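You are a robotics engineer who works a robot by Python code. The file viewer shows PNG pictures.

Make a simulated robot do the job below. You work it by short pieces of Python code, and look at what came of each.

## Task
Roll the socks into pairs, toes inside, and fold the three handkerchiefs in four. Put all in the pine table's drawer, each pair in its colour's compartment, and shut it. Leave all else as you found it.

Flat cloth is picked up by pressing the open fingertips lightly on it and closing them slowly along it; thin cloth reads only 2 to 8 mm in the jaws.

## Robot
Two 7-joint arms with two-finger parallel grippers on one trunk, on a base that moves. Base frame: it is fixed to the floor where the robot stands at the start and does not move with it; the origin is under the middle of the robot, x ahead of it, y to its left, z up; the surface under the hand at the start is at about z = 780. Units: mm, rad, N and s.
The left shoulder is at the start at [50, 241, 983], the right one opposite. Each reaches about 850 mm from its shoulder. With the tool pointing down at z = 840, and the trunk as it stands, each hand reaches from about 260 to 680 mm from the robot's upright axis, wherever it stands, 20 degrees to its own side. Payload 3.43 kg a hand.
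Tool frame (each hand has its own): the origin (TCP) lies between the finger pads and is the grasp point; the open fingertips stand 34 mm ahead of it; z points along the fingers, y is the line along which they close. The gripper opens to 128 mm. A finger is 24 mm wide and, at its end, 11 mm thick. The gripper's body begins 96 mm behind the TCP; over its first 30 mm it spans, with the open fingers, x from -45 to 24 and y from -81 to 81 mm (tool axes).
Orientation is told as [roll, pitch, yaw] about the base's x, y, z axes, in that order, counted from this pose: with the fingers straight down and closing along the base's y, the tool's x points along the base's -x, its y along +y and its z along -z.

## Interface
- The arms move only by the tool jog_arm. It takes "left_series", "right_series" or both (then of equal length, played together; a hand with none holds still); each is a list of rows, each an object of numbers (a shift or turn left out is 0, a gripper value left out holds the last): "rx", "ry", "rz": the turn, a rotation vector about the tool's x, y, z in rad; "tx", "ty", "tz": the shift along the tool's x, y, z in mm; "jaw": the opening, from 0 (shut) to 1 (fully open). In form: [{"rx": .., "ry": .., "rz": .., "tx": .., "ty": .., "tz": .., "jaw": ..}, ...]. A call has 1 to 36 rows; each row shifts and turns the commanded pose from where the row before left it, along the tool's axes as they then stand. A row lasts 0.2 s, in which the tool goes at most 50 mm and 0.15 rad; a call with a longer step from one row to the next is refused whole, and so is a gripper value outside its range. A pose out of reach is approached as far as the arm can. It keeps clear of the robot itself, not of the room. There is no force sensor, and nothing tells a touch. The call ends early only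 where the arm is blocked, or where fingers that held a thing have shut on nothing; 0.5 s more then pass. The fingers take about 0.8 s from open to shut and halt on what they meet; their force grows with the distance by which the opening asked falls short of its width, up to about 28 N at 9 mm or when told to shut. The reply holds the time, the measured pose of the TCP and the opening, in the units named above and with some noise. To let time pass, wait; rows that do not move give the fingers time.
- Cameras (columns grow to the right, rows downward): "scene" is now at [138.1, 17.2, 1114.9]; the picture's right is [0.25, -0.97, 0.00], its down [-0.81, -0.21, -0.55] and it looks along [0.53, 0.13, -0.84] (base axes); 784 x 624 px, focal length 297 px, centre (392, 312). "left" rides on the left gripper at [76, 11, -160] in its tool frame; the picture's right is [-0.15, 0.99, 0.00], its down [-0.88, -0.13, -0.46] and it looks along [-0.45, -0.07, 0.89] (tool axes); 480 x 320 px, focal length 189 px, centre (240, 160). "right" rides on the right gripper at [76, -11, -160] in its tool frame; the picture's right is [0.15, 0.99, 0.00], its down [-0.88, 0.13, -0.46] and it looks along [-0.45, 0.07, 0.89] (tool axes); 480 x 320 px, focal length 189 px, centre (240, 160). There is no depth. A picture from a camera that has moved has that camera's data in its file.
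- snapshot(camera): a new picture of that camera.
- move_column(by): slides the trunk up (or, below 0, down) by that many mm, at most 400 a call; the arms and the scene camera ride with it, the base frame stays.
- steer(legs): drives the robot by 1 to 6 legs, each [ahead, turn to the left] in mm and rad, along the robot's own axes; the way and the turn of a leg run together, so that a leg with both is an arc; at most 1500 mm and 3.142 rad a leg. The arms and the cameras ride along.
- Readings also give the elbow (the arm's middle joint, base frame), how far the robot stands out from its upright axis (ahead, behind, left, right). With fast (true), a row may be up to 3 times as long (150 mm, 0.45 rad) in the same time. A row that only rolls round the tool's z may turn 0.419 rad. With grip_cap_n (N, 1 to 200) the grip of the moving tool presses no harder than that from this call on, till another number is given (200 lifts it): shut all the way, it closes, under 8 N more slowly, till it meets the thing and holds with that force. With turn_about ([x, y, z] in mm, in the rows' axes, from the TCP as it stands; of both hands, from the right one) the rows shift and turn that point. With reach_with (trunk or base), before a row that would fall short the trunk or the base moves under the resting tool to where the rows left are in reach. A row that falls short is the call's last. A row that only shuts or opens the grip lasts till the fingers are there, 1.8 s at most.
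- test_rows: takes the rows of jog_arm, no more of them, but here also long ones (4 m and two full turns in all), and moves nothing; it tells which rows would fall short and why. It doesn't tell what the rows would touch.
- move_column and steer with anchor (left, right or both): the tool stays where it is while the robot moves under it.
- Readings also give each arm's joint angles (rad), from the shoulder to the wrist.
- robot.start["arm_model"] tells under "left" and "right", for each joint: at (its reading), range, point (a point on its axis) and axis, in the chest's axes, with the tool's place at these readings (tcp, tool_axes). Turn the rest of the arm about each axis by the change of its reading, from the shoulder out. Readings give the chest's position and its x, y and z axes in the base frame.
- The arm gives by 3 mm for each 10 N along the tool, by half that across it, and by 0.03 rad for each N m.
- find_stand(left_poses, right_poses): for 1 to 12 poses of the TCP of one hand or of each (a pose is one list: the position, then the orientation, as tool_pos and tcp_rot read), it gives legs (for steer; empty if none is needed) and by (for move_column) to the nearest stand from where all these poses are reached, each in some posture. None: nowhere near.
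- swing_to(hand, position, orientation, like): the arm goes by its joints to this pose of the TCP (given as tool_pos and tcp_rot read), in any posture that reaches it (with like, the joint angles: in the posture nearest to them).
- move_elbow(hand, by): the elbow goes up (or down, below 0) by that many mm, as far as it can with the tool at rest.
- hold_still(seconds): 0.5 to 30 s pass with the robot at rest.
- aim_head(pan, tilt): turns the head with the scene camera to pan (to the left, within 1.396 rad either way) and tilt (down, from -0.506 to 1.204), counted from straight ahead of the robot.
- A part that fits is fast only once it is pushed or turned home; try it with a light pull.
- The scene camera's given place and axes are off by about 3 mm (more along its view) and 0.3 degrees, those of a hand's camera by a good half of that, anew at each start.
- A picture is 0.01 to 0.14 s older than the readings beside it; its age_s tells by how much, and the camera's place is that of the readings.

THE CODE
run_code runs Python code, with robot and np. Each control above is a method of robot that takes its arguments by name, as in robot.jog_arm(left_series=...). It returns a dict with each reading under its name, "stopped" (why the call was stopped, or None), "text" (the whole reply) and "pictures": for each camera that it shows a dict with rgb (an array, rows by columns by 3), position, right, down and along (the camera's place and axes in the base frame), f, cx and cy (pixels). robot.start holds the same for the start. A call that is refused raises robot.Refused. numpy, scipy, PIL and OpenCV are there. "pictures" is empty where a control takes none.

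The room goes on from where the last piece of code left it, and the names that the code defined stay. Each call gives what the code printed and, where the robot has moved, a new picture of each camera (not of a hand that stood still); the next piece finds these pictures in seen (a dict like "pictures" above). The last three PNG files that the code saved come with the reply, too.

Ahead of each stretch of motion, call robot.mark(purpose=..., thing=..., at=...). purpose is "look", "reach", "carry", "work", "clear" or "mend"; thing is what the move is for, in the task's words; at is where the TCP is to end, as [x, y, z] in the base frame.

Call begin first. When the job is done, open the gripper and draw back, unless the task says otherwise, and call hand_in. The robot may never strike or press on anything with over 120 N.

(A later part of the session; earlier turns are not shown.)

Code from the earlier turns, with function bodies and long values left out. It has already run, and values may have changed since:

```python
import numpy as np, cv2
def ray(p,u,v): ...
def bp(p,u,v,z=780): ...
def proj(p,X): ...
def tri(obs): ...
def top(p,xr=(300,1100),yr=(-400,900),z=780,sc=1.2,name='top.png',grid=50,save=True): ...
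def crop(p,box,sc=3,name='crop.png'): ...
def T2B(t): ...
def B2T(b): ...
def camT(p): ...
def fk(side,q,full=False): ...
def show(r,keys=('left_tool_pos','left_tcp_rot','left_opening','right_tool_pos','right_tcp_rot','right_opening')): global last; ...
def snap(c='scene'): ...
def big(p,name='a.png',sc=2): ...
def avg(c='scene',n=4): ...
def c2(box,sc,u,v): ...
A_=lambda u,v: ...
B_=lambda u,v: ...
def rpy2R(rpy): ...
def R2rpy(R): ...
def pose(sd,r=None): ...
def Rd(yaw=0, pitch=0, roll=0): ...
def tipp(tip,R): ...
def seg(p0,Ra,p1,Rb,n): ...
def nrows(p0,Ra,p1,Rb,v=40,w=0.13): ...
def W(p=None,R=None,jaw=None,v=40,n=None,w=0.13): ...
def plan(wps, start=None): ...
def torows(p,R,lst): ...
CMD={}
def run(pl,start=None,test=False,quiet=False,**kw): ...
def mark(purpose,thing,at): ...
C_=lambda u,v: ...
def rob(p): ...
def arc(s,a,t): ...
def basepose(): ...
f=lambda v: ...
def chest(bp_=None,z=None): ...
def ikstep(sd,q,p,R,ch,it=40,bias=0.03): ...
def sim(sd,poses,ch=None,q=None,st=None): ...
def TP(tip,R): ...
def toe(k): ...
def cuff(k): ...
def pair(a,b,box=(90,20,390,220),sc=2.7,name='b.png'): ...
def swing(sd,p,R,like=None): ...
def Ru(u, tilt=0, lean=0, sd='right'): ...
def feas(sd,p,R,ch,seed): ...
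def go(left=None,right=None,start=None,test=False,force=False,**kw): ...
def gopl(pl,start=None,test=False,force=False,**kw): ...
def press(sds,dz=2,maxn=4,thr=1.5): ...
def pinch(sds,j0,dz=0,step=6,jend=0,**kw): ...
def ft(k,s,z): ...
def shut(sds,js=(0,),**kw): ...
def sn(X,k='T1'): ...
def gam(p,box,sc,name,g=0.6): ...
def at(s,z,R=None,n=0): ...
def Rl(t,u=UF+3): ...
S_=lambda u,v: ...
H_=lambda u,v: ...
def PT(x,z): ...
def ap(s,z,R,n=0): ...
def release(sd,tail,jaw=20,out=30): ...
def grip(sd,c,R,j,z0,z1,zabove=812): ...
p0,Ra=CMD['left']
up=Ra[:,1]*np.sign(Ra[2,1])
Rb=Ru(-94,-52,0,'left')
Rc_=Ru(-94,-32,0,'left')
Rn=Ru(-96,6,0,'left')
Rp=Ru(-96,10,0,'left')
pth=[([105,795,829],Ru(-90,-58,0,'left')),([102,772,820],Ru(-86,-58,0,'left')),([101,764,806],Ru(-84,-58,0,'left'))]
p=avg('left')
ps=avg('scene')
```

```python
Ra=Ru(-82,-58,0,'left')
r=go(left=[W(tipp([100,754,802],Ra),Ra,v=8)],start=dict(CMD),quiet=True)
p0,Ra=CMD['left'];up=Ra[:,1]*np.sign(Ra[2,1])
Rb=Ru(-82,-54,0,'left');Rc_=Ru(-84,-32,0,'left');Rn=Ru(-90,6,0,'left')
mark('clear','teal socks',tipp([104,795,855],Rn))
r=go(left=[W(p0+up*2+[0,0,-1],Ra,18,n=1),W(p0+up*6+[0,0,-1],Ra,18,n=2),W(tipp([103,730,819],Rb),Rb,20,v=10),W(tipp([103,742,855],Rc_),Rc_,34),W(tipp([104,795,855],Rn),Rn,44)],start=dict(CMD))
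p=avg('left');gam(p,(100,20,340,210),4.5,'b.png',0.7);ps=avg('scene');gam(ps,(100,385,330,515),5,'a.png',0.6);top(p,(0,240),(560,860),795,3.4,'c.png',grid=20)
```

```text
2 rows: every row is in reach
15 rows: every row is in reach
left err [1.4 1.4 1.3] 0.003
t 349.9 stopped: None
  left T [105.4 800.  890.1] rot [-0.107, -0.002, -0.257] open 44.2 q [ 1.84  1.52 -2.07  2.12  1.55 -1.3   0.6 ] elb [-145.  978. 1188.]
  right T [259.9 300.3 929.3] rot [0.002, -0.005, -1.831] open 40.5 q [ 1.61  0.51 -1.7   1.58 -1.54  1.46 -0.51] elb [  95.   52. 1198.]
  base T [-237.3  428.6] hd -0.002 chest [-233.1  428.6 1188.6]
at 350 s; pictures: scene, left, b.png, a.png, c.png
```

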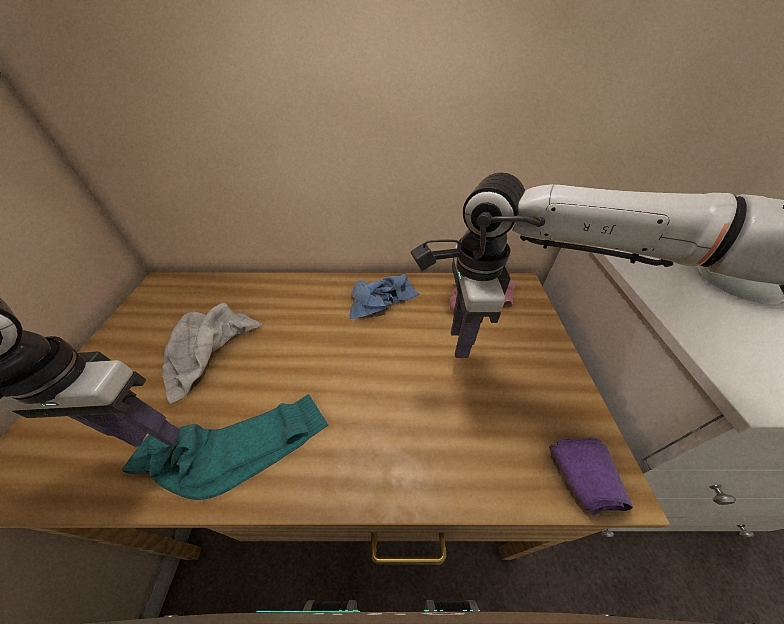

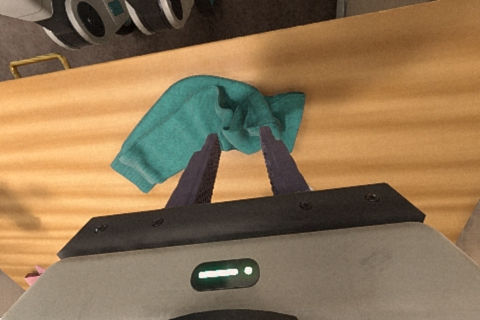

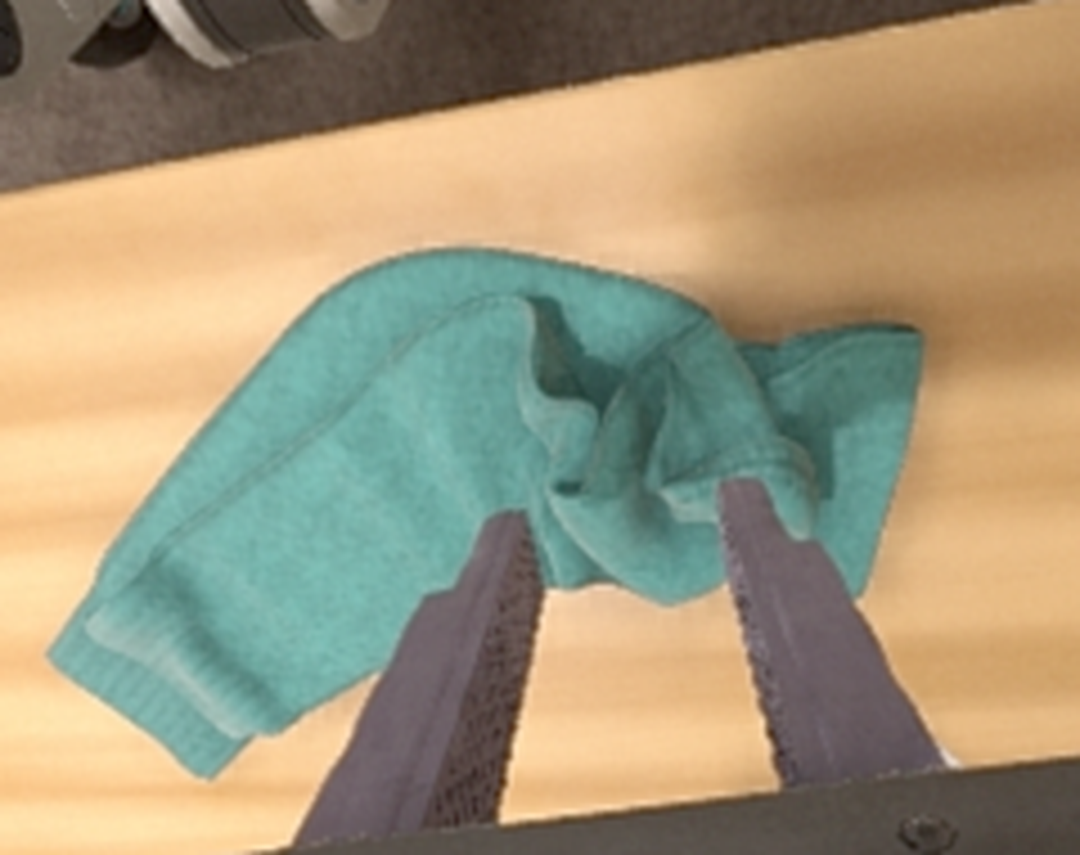

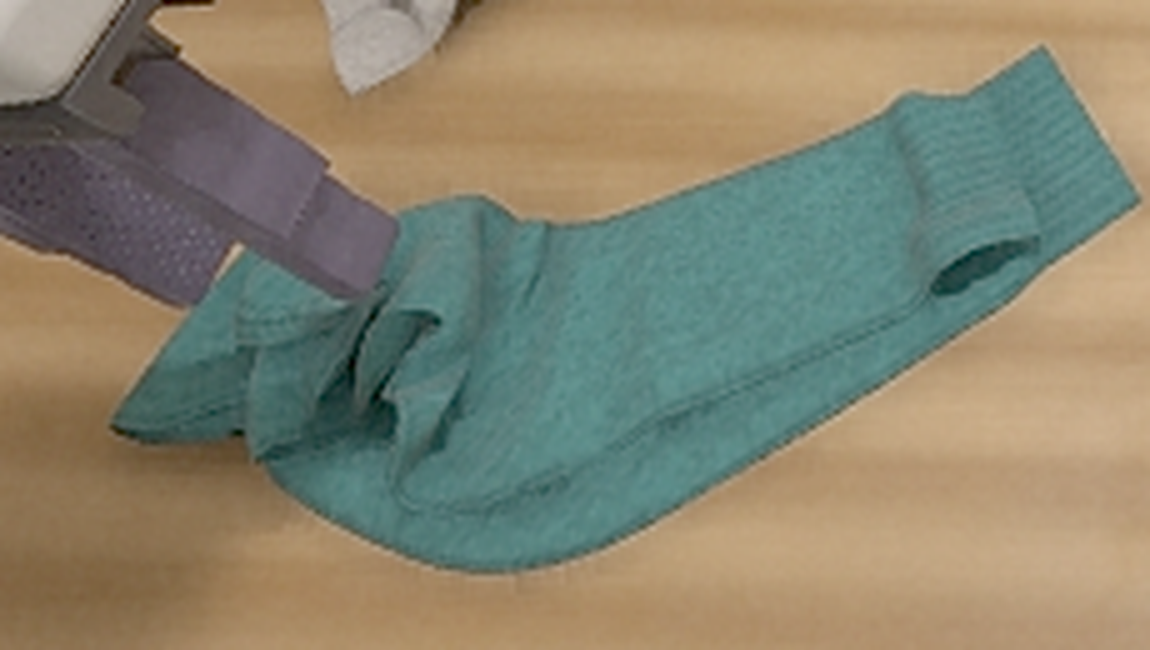

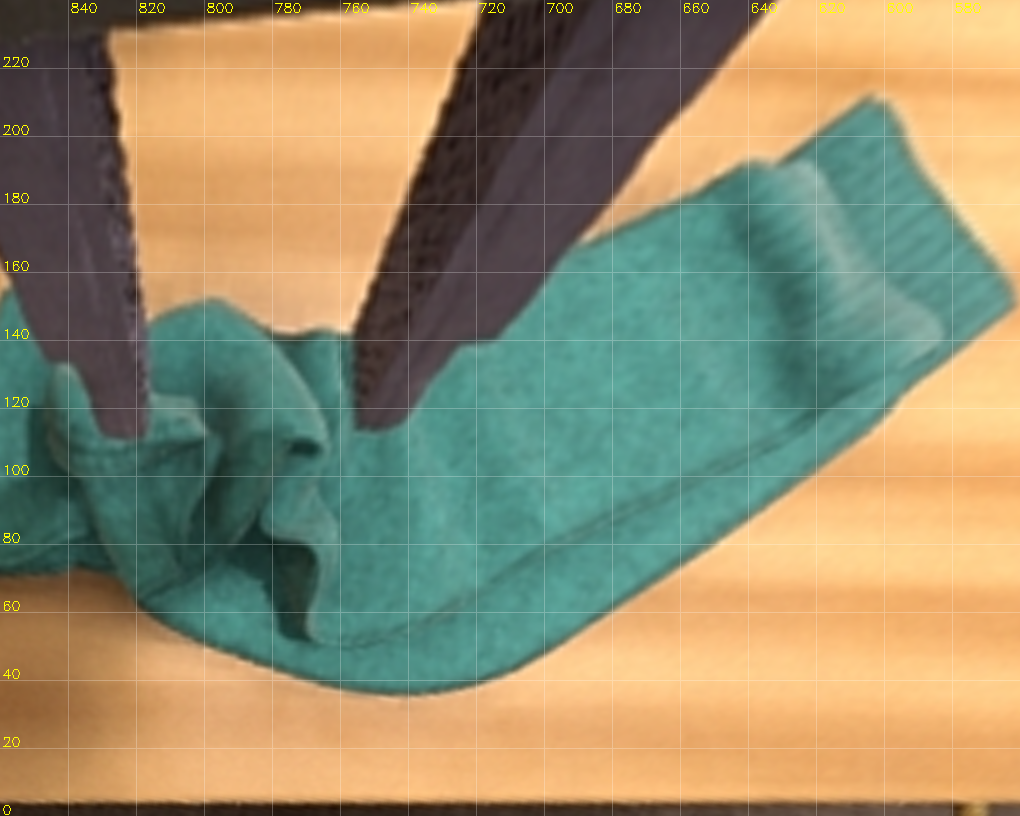

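```python
top(ps,(80,260),(520,700),783,5,'a.png',grid=10)
A=bp(ps,100+1042/5,385+44/5,783);B=bp(ps,100+1140/5,385+200/5,783);print(A,B,(A+B)/2)
```

```text
[221.81857621 597.69784606 783.        ] [156.57087078 548.09177234 783.        ] [189.19472349 572.8948092  783.        ]
at 350 s; pictures: a.png
```

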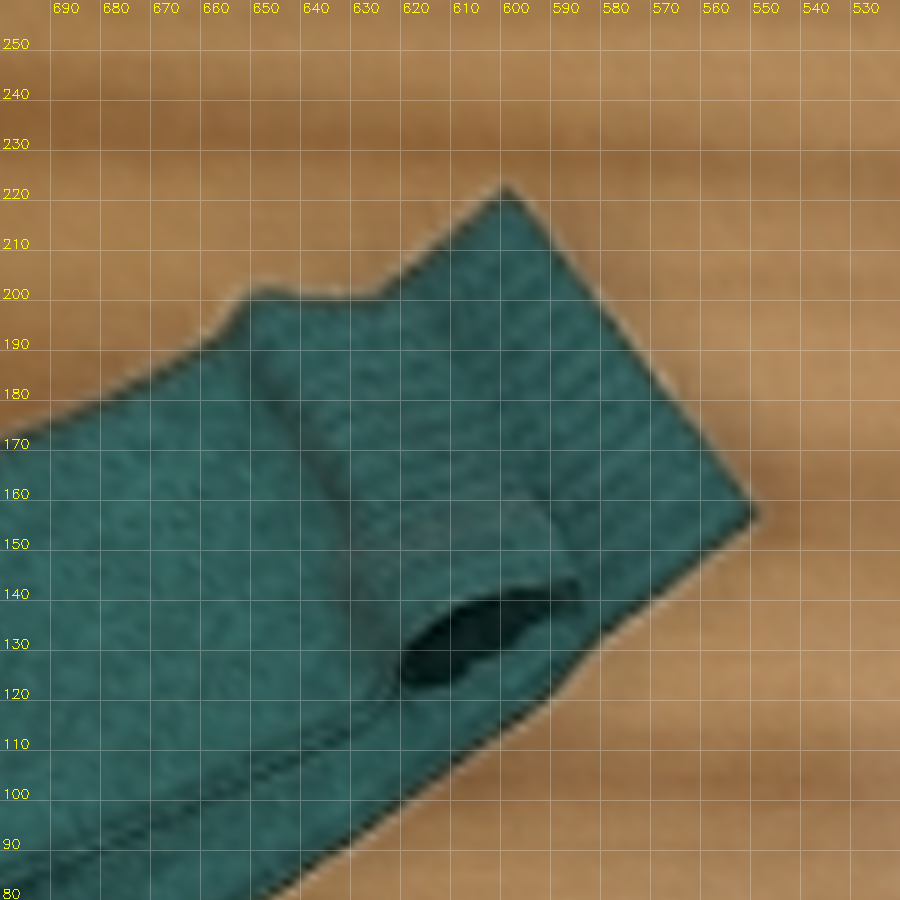

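```python
Rp=Ru(-53,-3,0,'left');c=np.array([173.4,593.8])
mark('mend','teal socks',tipp([*c,781],Rp))
r=go(left=[W(tipp([165,620,850],Rp),Rp,60,v=45),W(tipp([*c,805],Rp),Rp,60,v=25),W(tipp([*c,781.8],Rp),Rp,60,v=10)],start=dict(CMD))
p=avg('left');gam(p,(150,50,330,210),6,'a.png',0.7)
pl={'left':[(tipp([*c,z],Rp),Rp,j) for z,j in((780.6,44),(779.4,28),(780.6,12),(779.4,0),(780.6,0),(779.4,0))]}
r=run(pl,start=dict(CMD))
p=avg('left');gam(p,(150,50,330,210),6,'b.png',0.7)
```

```text
12 rows: every row is in reach
left err [0.7 0.7 1.3] 0.007
t 352.8 stopped: None
  left T [175.1 593.1 817.1] rot [0.052, -0.004, 0.384] open 60.2 q [ 1.61  0.61 -2.07  1.86  1.48 -1.15  1.9 ] elb [  83.  832. 1190.]
  right T [259.9 300.5 929.4] rot [0.004, -0.005, -1.831] open 40.5 q [ 1.62  0.51 -1.7   1.58 -1.54  1.46 -0.51] elb [  95.   52. 1198.]
  base T [-237.3  428.6] hd -0.002 chest [-233.1  428.6 1188. ]
left err [0.1 1.1 4.3] 0.006
t 354.1 stopped: None
  left T [174.6 593.5 817.7] rot [0.054, 0.0, 0.384] open 6.0 q [ 1.61  0.61 -2.07  1.85  1.48 -1.16  1.9 ] elb [  83.  832. 1190.]
  right T [259.6 300.4 929.5] rot [0.004, -0.005, -1.831] open 40.5 q [ 1.61  0.51 -1.7   1.58 -1.54  1.46 -0.51] elb [  95.   52. 1198.]
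  base T [-237.3  428.6] hd -0.002 chest [-233.5  428.6 1188. ]
at 354 s; pictures: scene, left, a.png, b.png
```

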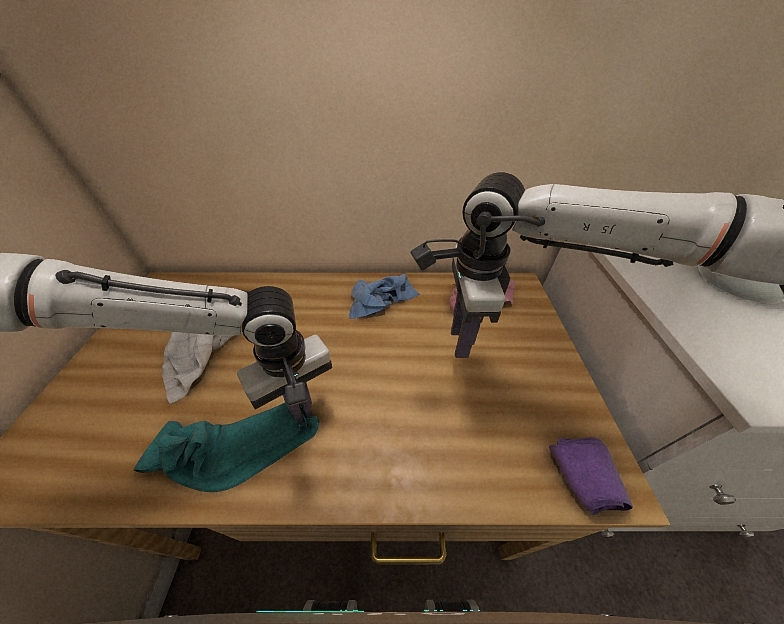

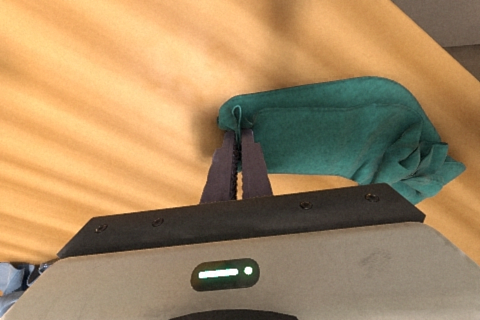

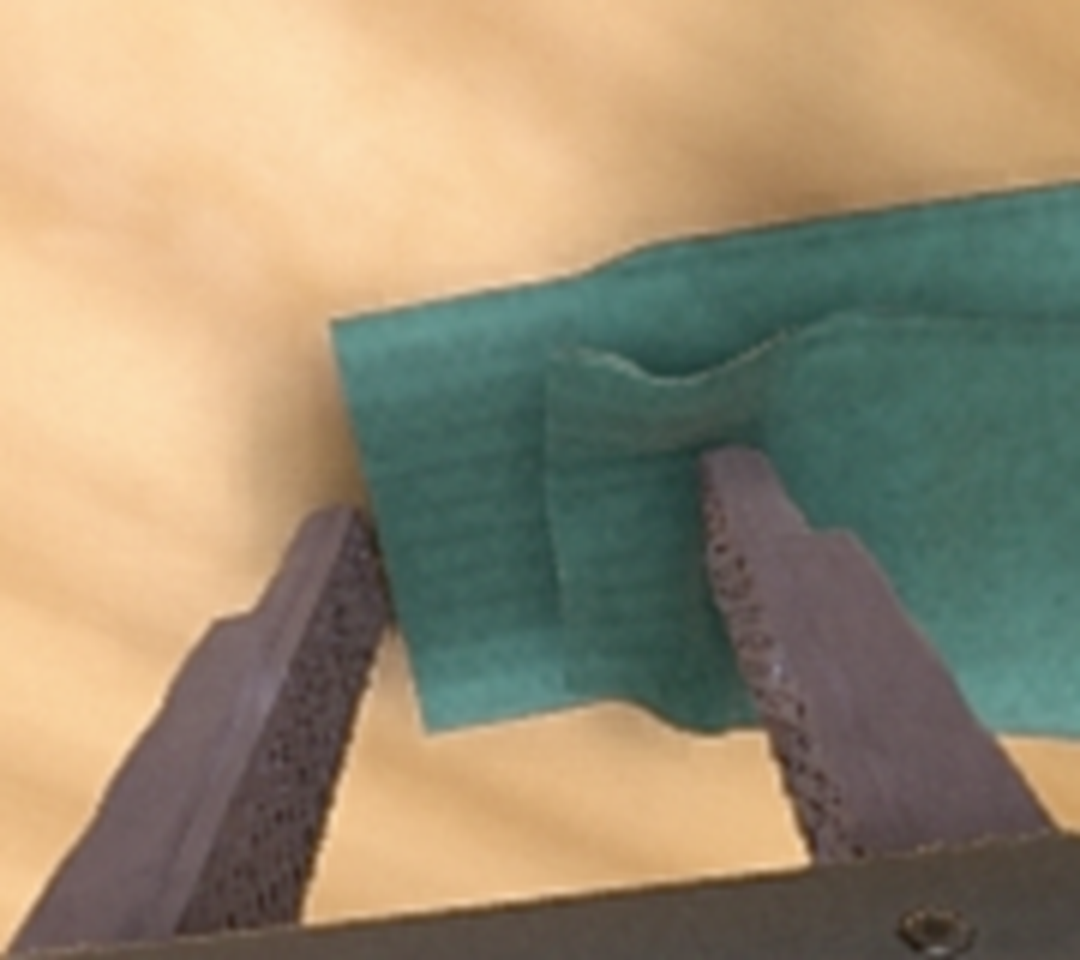

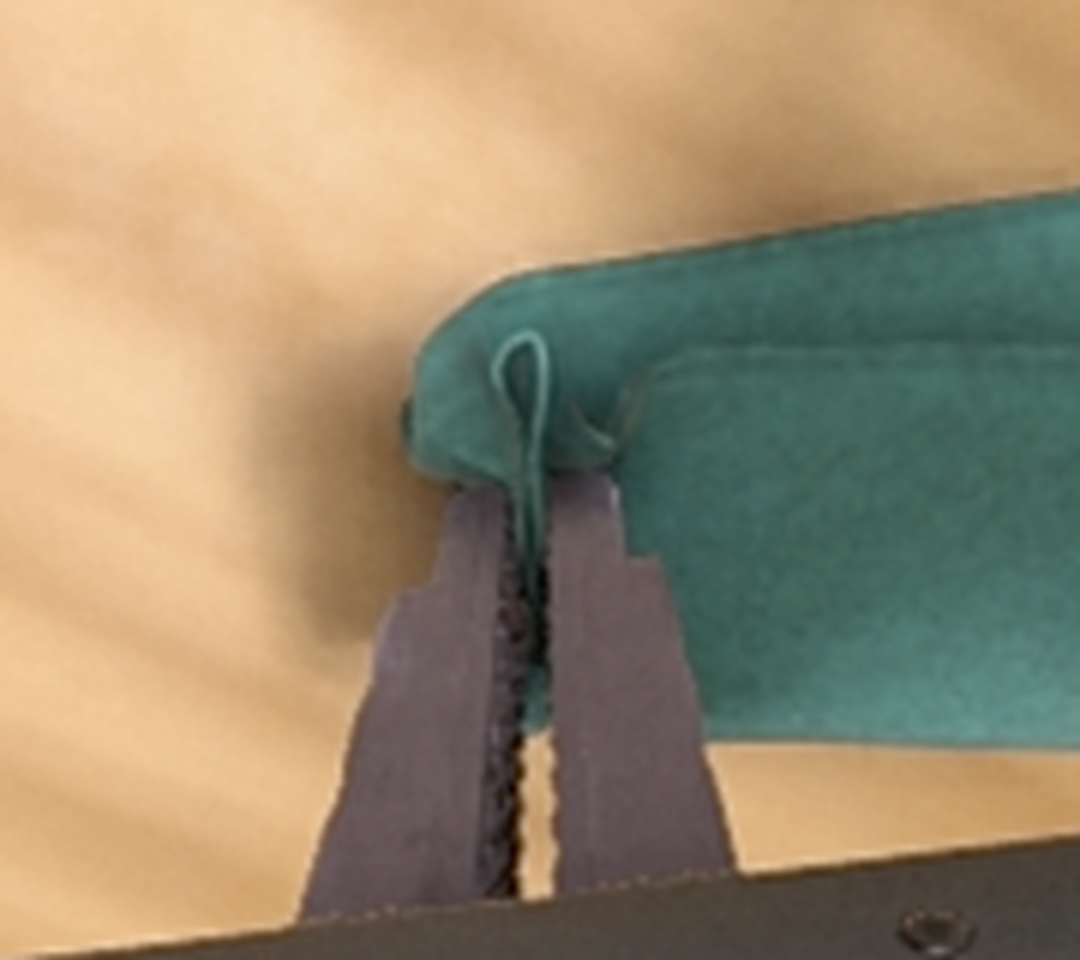

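```python
pth=[([168,620,850],Ru(-55,-10,0,'left')),([155,700,980],Ru(-58,-22,0,'left')),([142,770,1135],Ru(-60,-35,0,'left'))]
sim('left',[TP(*a) for a in pth])
mark('mend','teal socks',tipp(*pth[-1]))
r=go(left=[W(tipp(t,R),R,v=40) for t,R in pth],start=dict(CMD))
r=robot.hold_still(seconds=1.0);show(r)
ps=avg('scene');gam(ps,(0,150,400,520),3,'a.png',0.6);p=avg('left');big(p,'b.png',2.2)
```

```text
[171. 615. 883.] q [ 1.74  0.63 -2.01  1.87  1.65 -1.37  1.81] bad 0.0 elb [  77.  836. 1223.]
   [ 162.  689. 1012.] q [ 2.    0.72 -1.98  1.86  1.86 -1.76  1.6 ] bad 0.0 elb [  43.  860. 1283.]
   [ 152.  753. 1163.] q [ 2.51  0.56 -2.35  1.68  2.12 -1.97  1.23] bad 0.1 elb [ -12.  823. 1397.]
11 rows: every row is in reach
left err [0.3 0.8 1.7] 0.005
t 356.9 stopped: None
  left T [ 152.   753.9 1164.6] rot [0.607, -0.002, 0.264] open 5.8 q [ 2.48  0.6  -2.29  1.68  2.09 -2.01  1.25] elb [  -9.  831. 1389.]
  right T [259.9 300.4 929.1] rot [0.002, -0.007, -1.831] open 40.5 q [ 1.61  0.51 -1.7   1.58 -1.54  1.46 -0.51] elb [  95.   52. 1198.]
  base T [-237.3  428.6] hd -0.002 chest [-232.9  428.7 1188.7]
t 357.9 stopped: None
  left T [ 152.1  753.8 1164.1] rot [0.607, -0.003, 0.264] open 5.8 q [ 2.48  0.6  -2.29  1.68  2.09 -2.01  1.26] elb [  -8.  833. 1388.]
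  right T [260.  300.5 929.4] rot [0.004, -0.007, -1.831] open 40.5 q [ 1.61  0.51 -1.7   1.58 -1.54  1.46 -0.51] elb [  95.   52. 1198.]
  base T [-237.3  428.6] hd -0.002 chest [-232.9  428.7 1188.7]
at 359 s; pictures: scene, left, a.png, b.png
```

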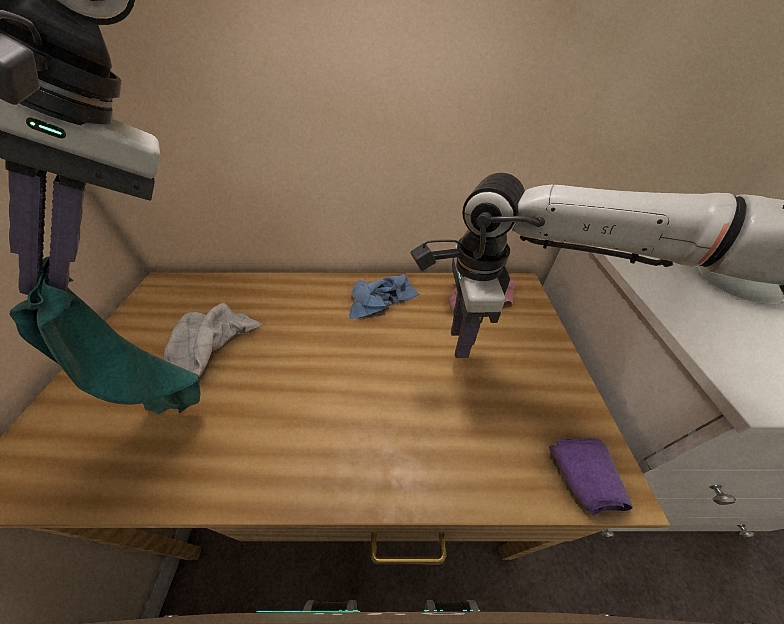

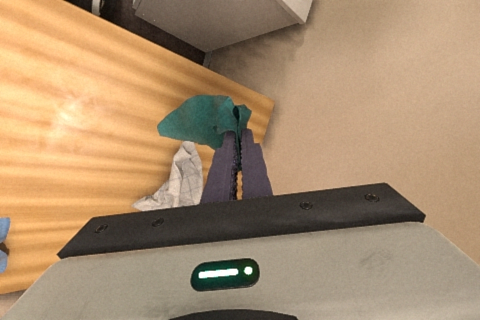

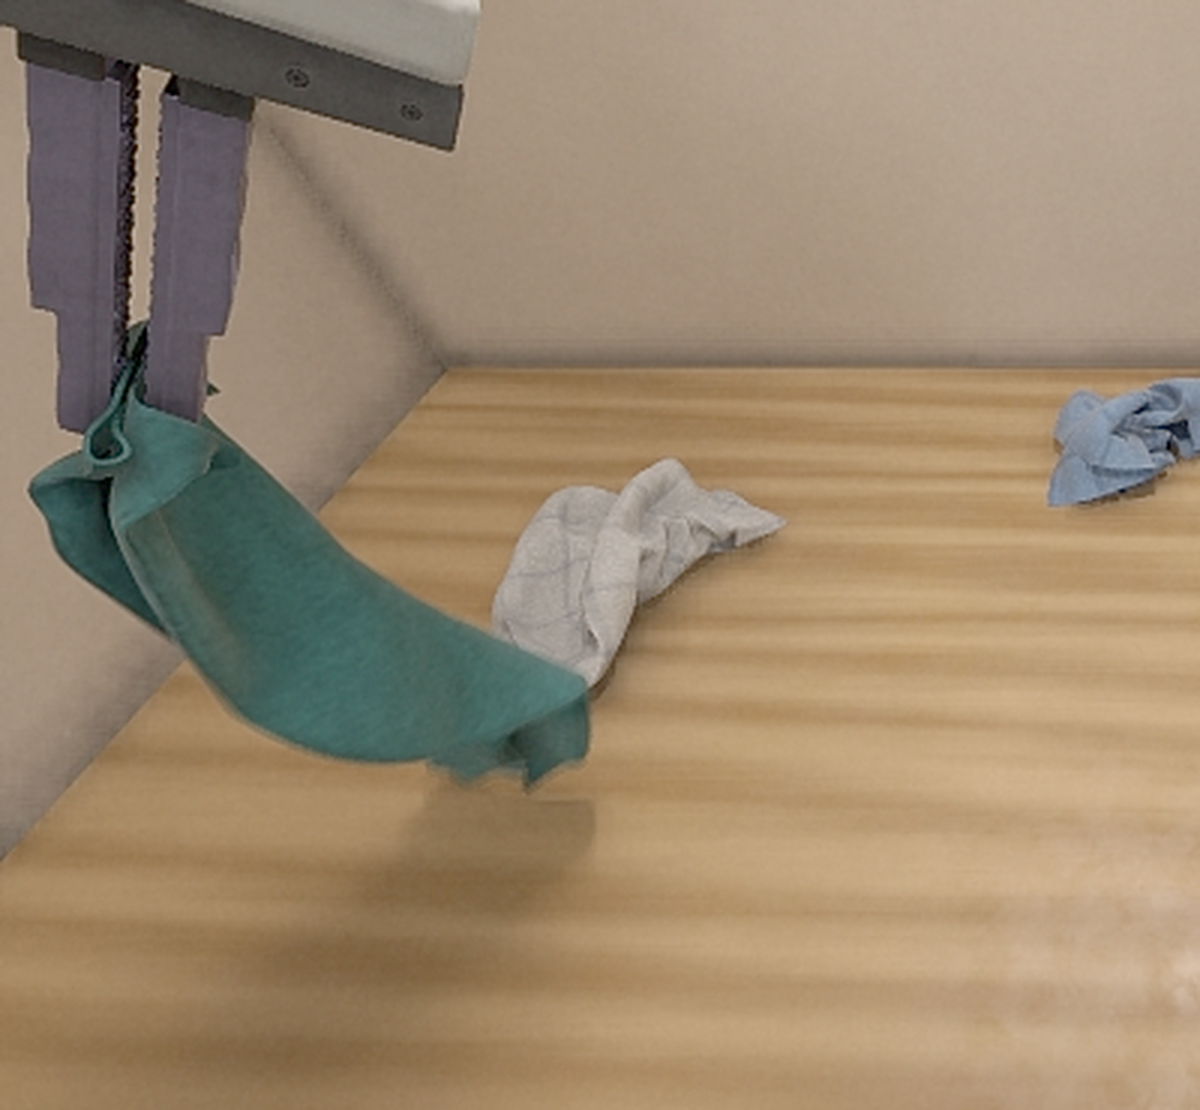

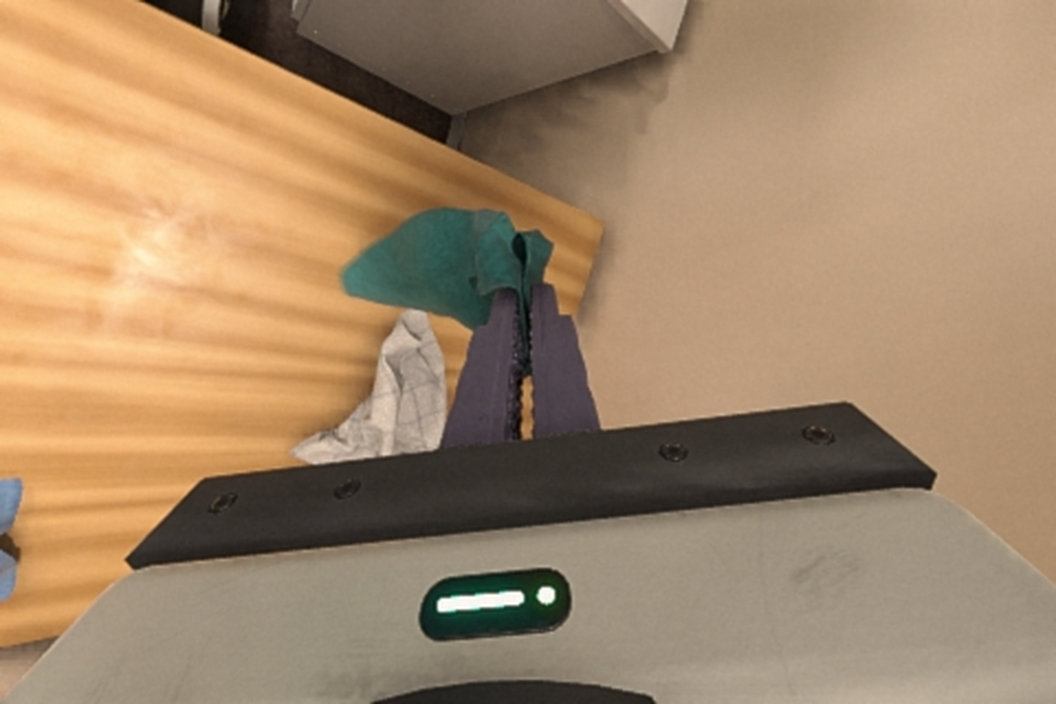

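```python
ps=avg('scene');gam(ps,(110,350,230,440),9,'a.png',0.5);p=avg('left');gam(p,(140,80,270,170),8,'b.png',0.5)
print(tri([(ps,197,379),(p,157,127)]))
```

```text
(array([171.94195273, 737.28516615, 922.32491038]), [array([ 0.1, -0. ]), array([ 0., -0.])])
at 360 s; pictures: a.png, b.png
```

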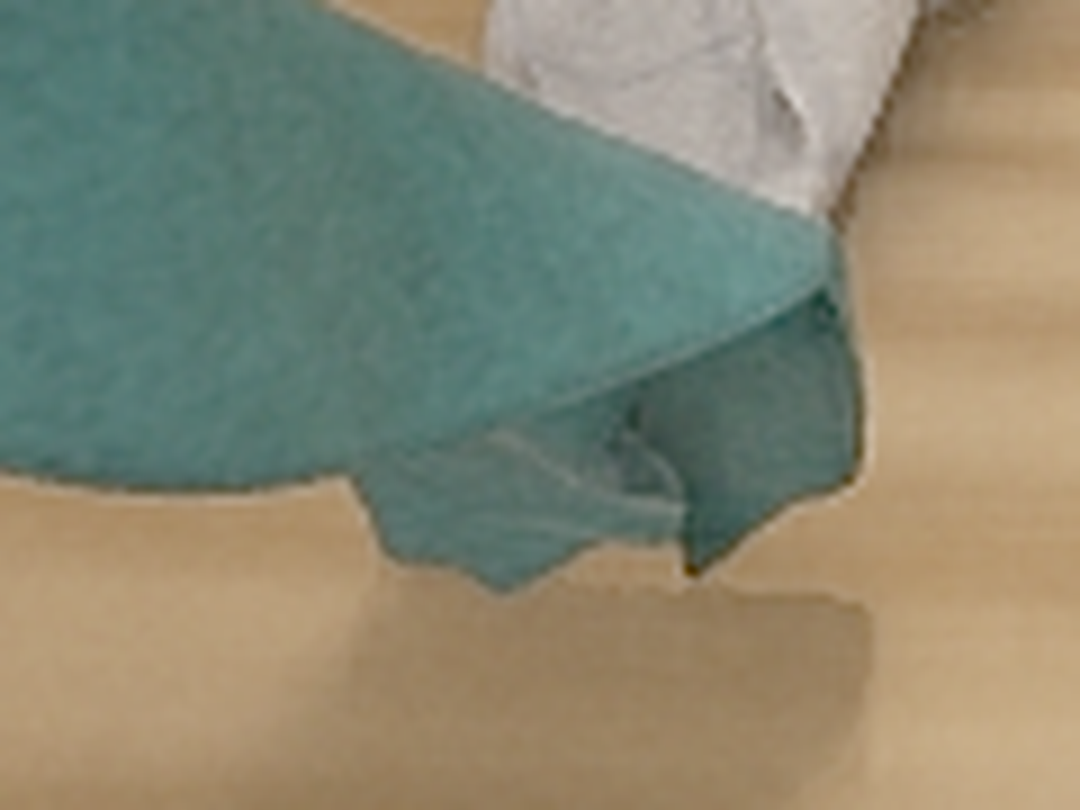

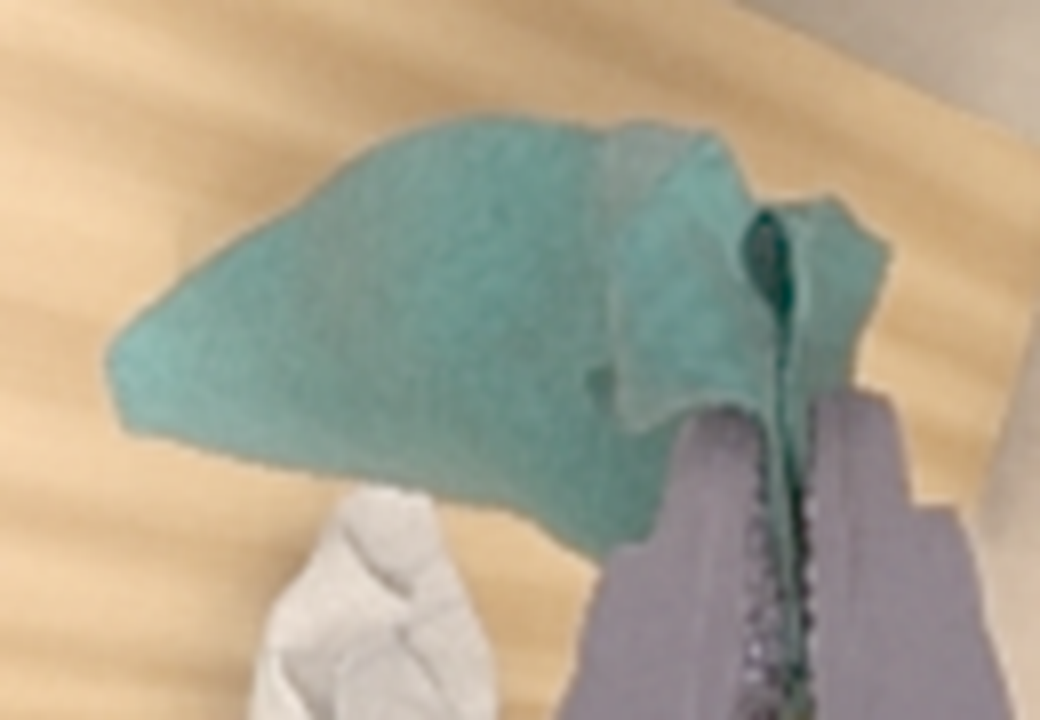

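```python
pth=[([150,762,1075],Ru(-60,-35,0,'left')),([180,660,945],Ru(-58,-30,0,'left')),([203,570,850],Ru(-52,-20,0,'left')),([217,528,800],Ru(-48,-14,0,'left'))]
sim('left',[TP(*a) for a in pth])
mark('mend','teal socks',tipp(*pth[-1]))
r=go(left=[W(tipp(t,R),R,v=30) for t,R in pth],start=dict(CMD))
ps=avg('scene');gam(ps,(100,340,400,520),4,'a.png',0.6);p=avg('left');big(p,'b.png',2.2);top(ps,(0,300),(480,920),783,2.6,'c.png',grid=20)
```

```text
[ 160.  745. 1103.] q [ 2.34  0.6  -2.28  1.73  2.03 -1.9   1.34] bad 0.0 elb [  17.  831. 1364.]
   [189. 646. 974.] q [ 1.99  0.39 -2.18  1.61  1.98 -1.66  1.58] bad 0.0 elb [  91.  771. 1296.]
   [210. 561. 882.] q [ 1.75  0.25 -2.11  1.45  1.89 -1.45  1.74] bad 0.0 elb [ 119.  729. 1233.]
   [223. 522. 833.] q [ 1.63  0.19 -2.09  1.36  1.82 -1.33  1.82] bad 0.0 elb [ 125.  711. 1197.]
17 rows: every row is in reach
left err [0.1 0.8 0. ] 0.005
t 363.7 stopped: None
  left T [222.6 522.6 833. ] rot [0.248, 0.0, 0.473] open 5.8 q [ 1.69  0.16 -2.18  1.36  1.9  -1.26  1.8 ] elb [ 126.  701. 1213.]
  right T [260.  300.5 929.4] rot [0.004, -0.007, -1.831] open 40.5 q [ 1.61  0.51 -1.7   1.58 -1.54  1.46 -0.51] elb [  95.   52. 1198.]
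  base T [-237.3  428.6] hd -0.002 chest [-232.9  428.7 1188.8]
at 364 s; pictures: scene, left, a.png, b.png, c.png
```

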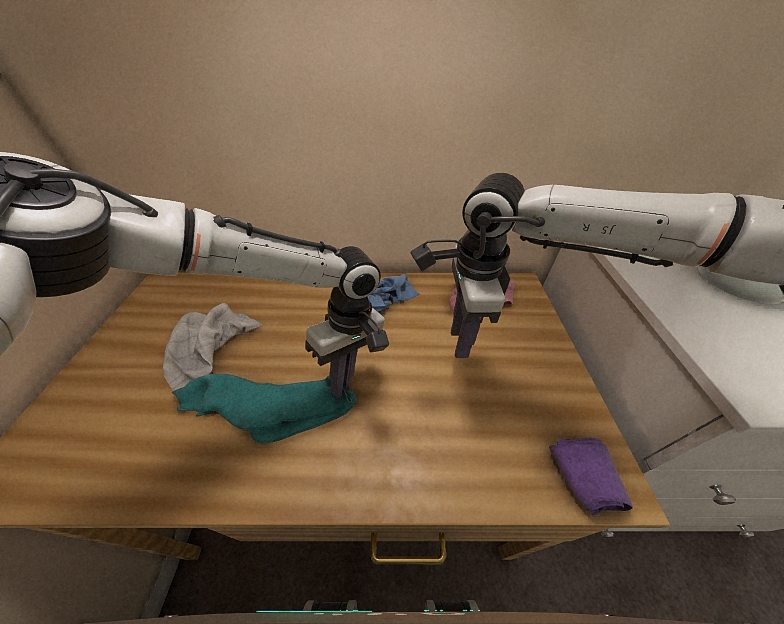

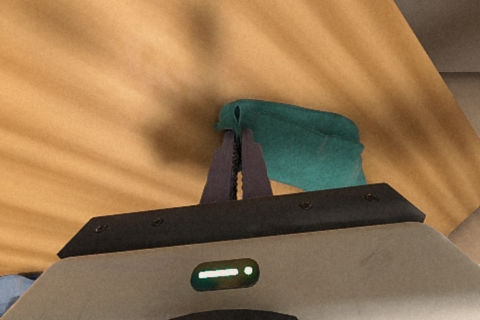

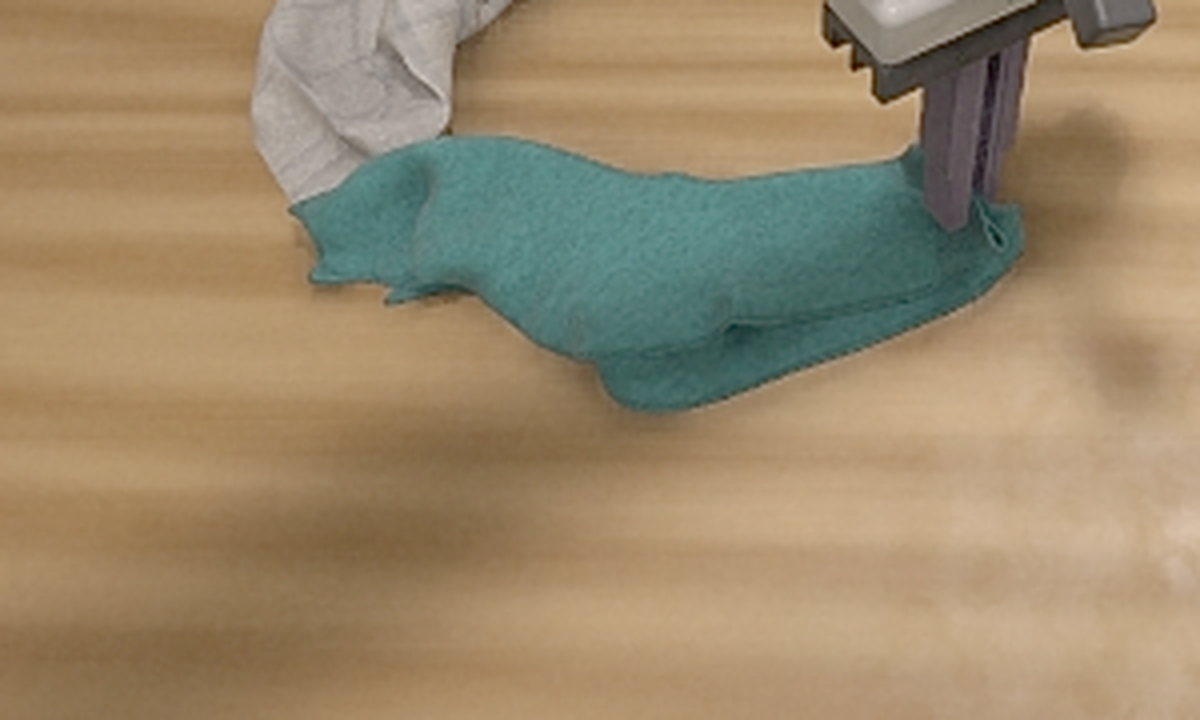

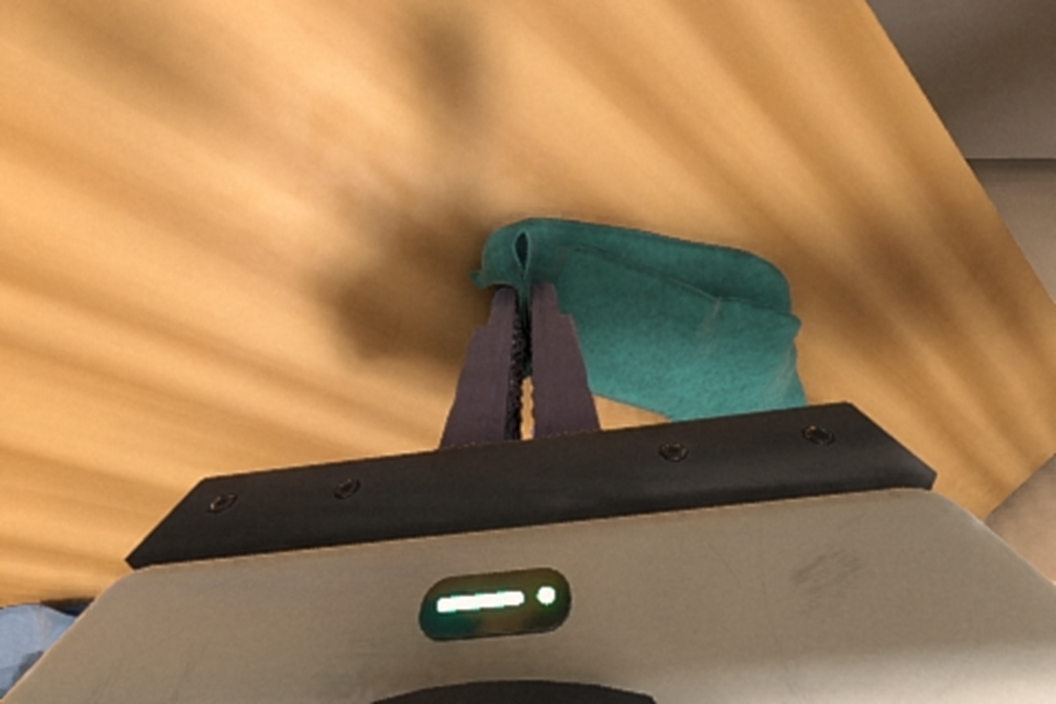

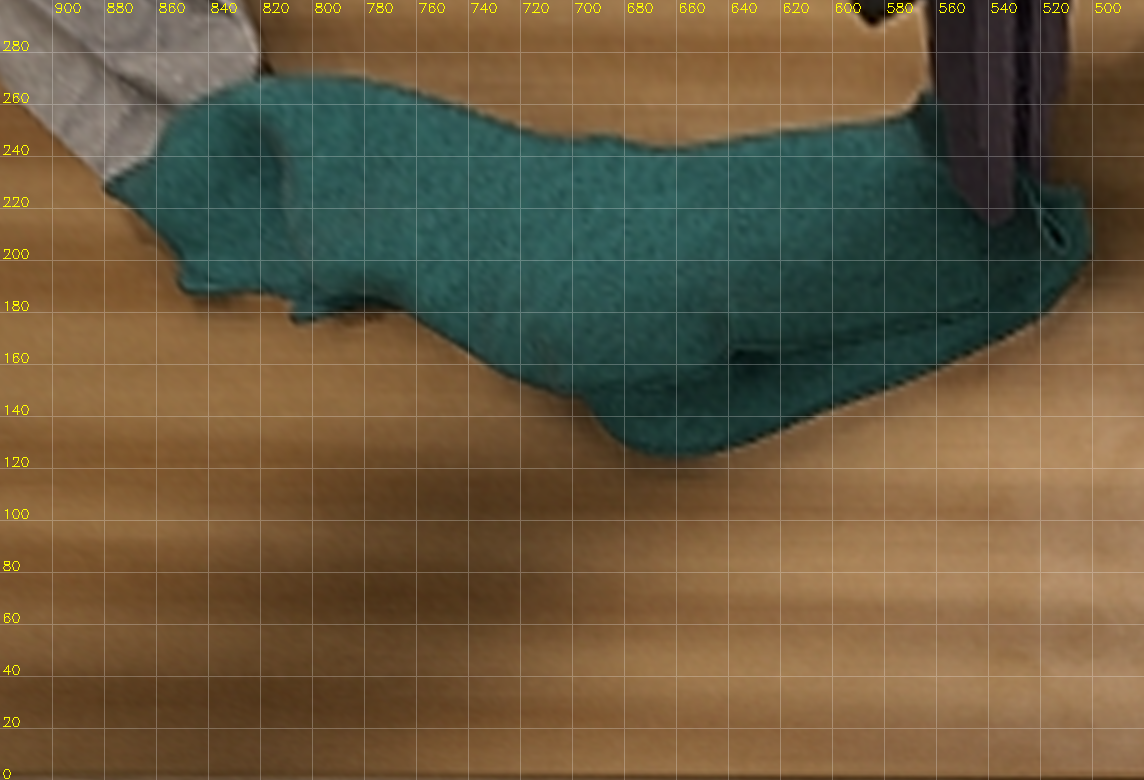

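```python
pth=[([200,480,800],Ru(-70,-10,0,'left')),([170,425,797],Ru(-85,-6,0,'left'))]
mark('mend','teal socks',tipp(*pth[-1]))
r=go(left=[W(tipp(t,R),R,v=25) for t,R in pth],right=[W([275,240,930],Ru(0,0)),W([290,190,930],Ru(0,0))],start=dict(CMD))
ps=avg('scene');gam(ps,(170,340,440,500),4.4,'a.png',0.6);top(ps,(40,340),(380,840),783,2.6,'c.png',grid=20)
```

```text
7 rows: every row is in reach
left err [-0.2  1.2  0.1] 0.003
right err [-0.2  0.2 -0.3] 0.007
t 365.9 stopped: None
  left T [170.1 422.6 830.9] rot [0.103, 0.002, -0.171] open 5.8 q [ 1.7   0.   -2.13  1.55  1.73 -1.12  1.56] elb [ 127.  653. 1220.]
  right T [289.8 190.2 929.7] rot [0.003, -0.005, -1.831] open 40.5 q [ 1.61  0.72 -1.7   1.5  -1.54  1.47 -0.79] elb [  62.   -3. 1197.]
  base T [-237.3  428.6] hd -0.002 chest [-232.9  428.7 1191. ]
at 366 s; pictures: scene, right, left, a.png, c.png
```

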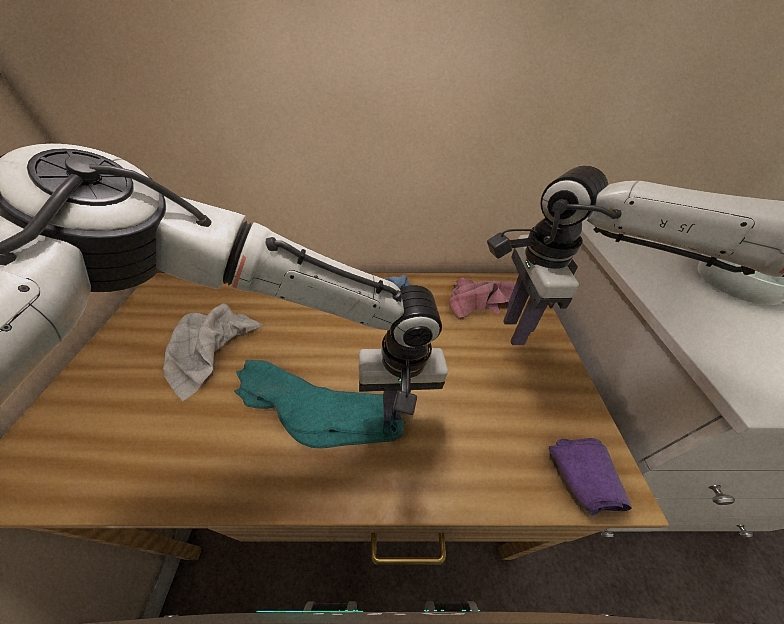

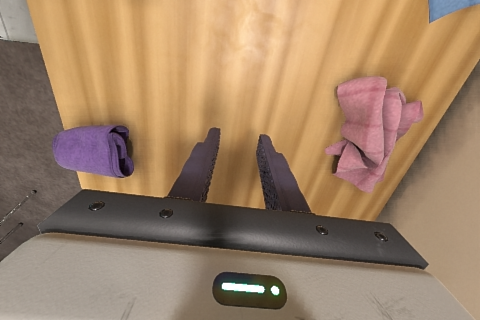

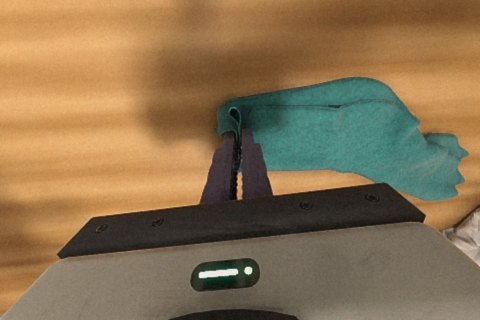

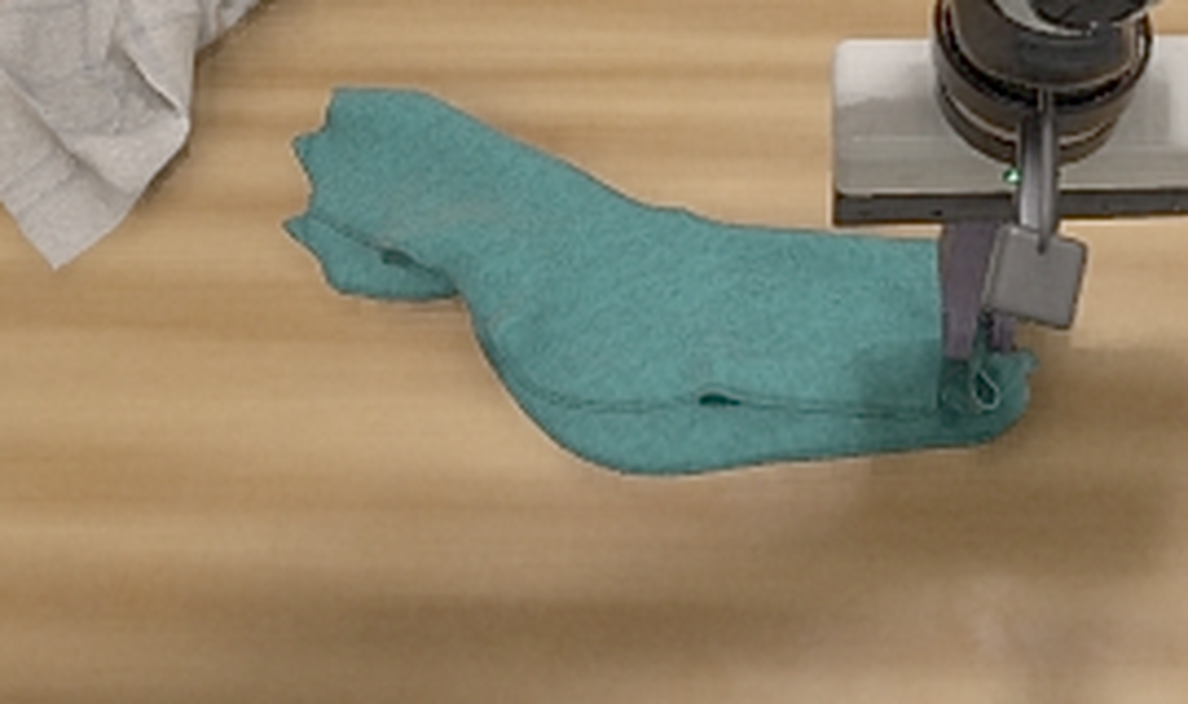

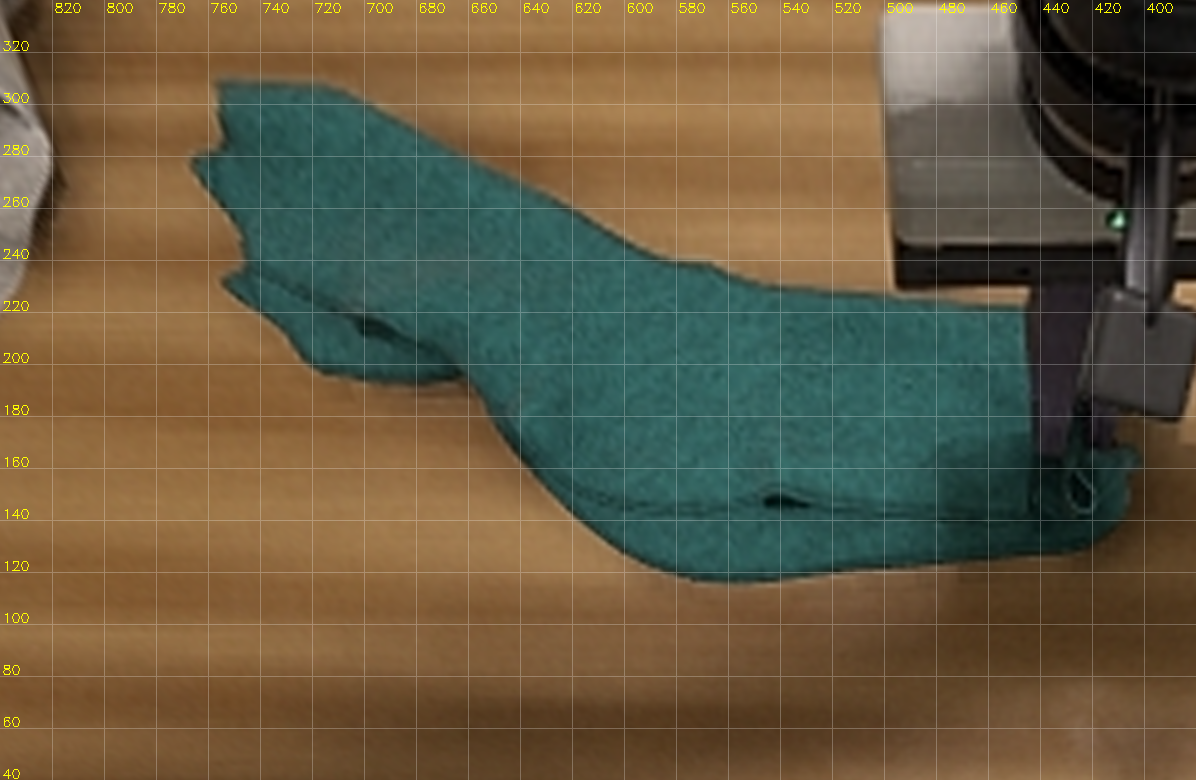

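```python
Ra=CMD['left'][1]
Rn=Ru(-112,2,0,'left')
mark('clear','teal socks',tipp([180,430,850],Ra))
r=go(left=[W(tipp([169,420,789],Ra),Ra,0,n=1),W(tipp([169,416,789],Ra),Ra,60,n=3),W(tipp([172,418,850],Ra),Ra,60,v=25)],start=dict(CMD),quiet=True)
mark('reach','teal socks',tipp([262,738,830],Rn))
r=go(left=[W(tipp([225,600,865],Ru(-100,0,0,'left')),Ru(-100,0,0,'left'),50,v=48),W(tipp([262,738,832],Rn),Rn,50,v=40)],start=dict(CMD))
p=avg('left');gam(p,(130,40,350,210),5,'b.png',0.7);top(p,(160,340),(600,820),784,4.5,'c.png',grid=20);ps=avg('scene');gam(ps,(210,340,440,470),5,'a.png',0.6)
```

```text
7 rows: every row is in reach
9 rows: every row is in reach
left err [0.6 1.7 0.6] 0.002
t 370.4 stopped: None
  left T [263.  740.8 866.6] rot [-0.037, 0.0, -0.641] open 50.5 q [ 1.78  0.86 -2.17  1.55  1.77 -1.14  0.22] elb [  32.  893. 1224.]
  right T [289.8 190.5 929.8] rot [0.004, -0.007, -1.831] open 40.5 q [ 1.61  0.72 -1.7   1.5  -1.54  1.47 -0.79] elb [  62.   -2. 1196.]
  base T [-237.3  428.6] hd -0.002 chest [-233.   428.7 1189.2]
at 370 s; pictures: scene, left, b.png, c.png, a.png
```

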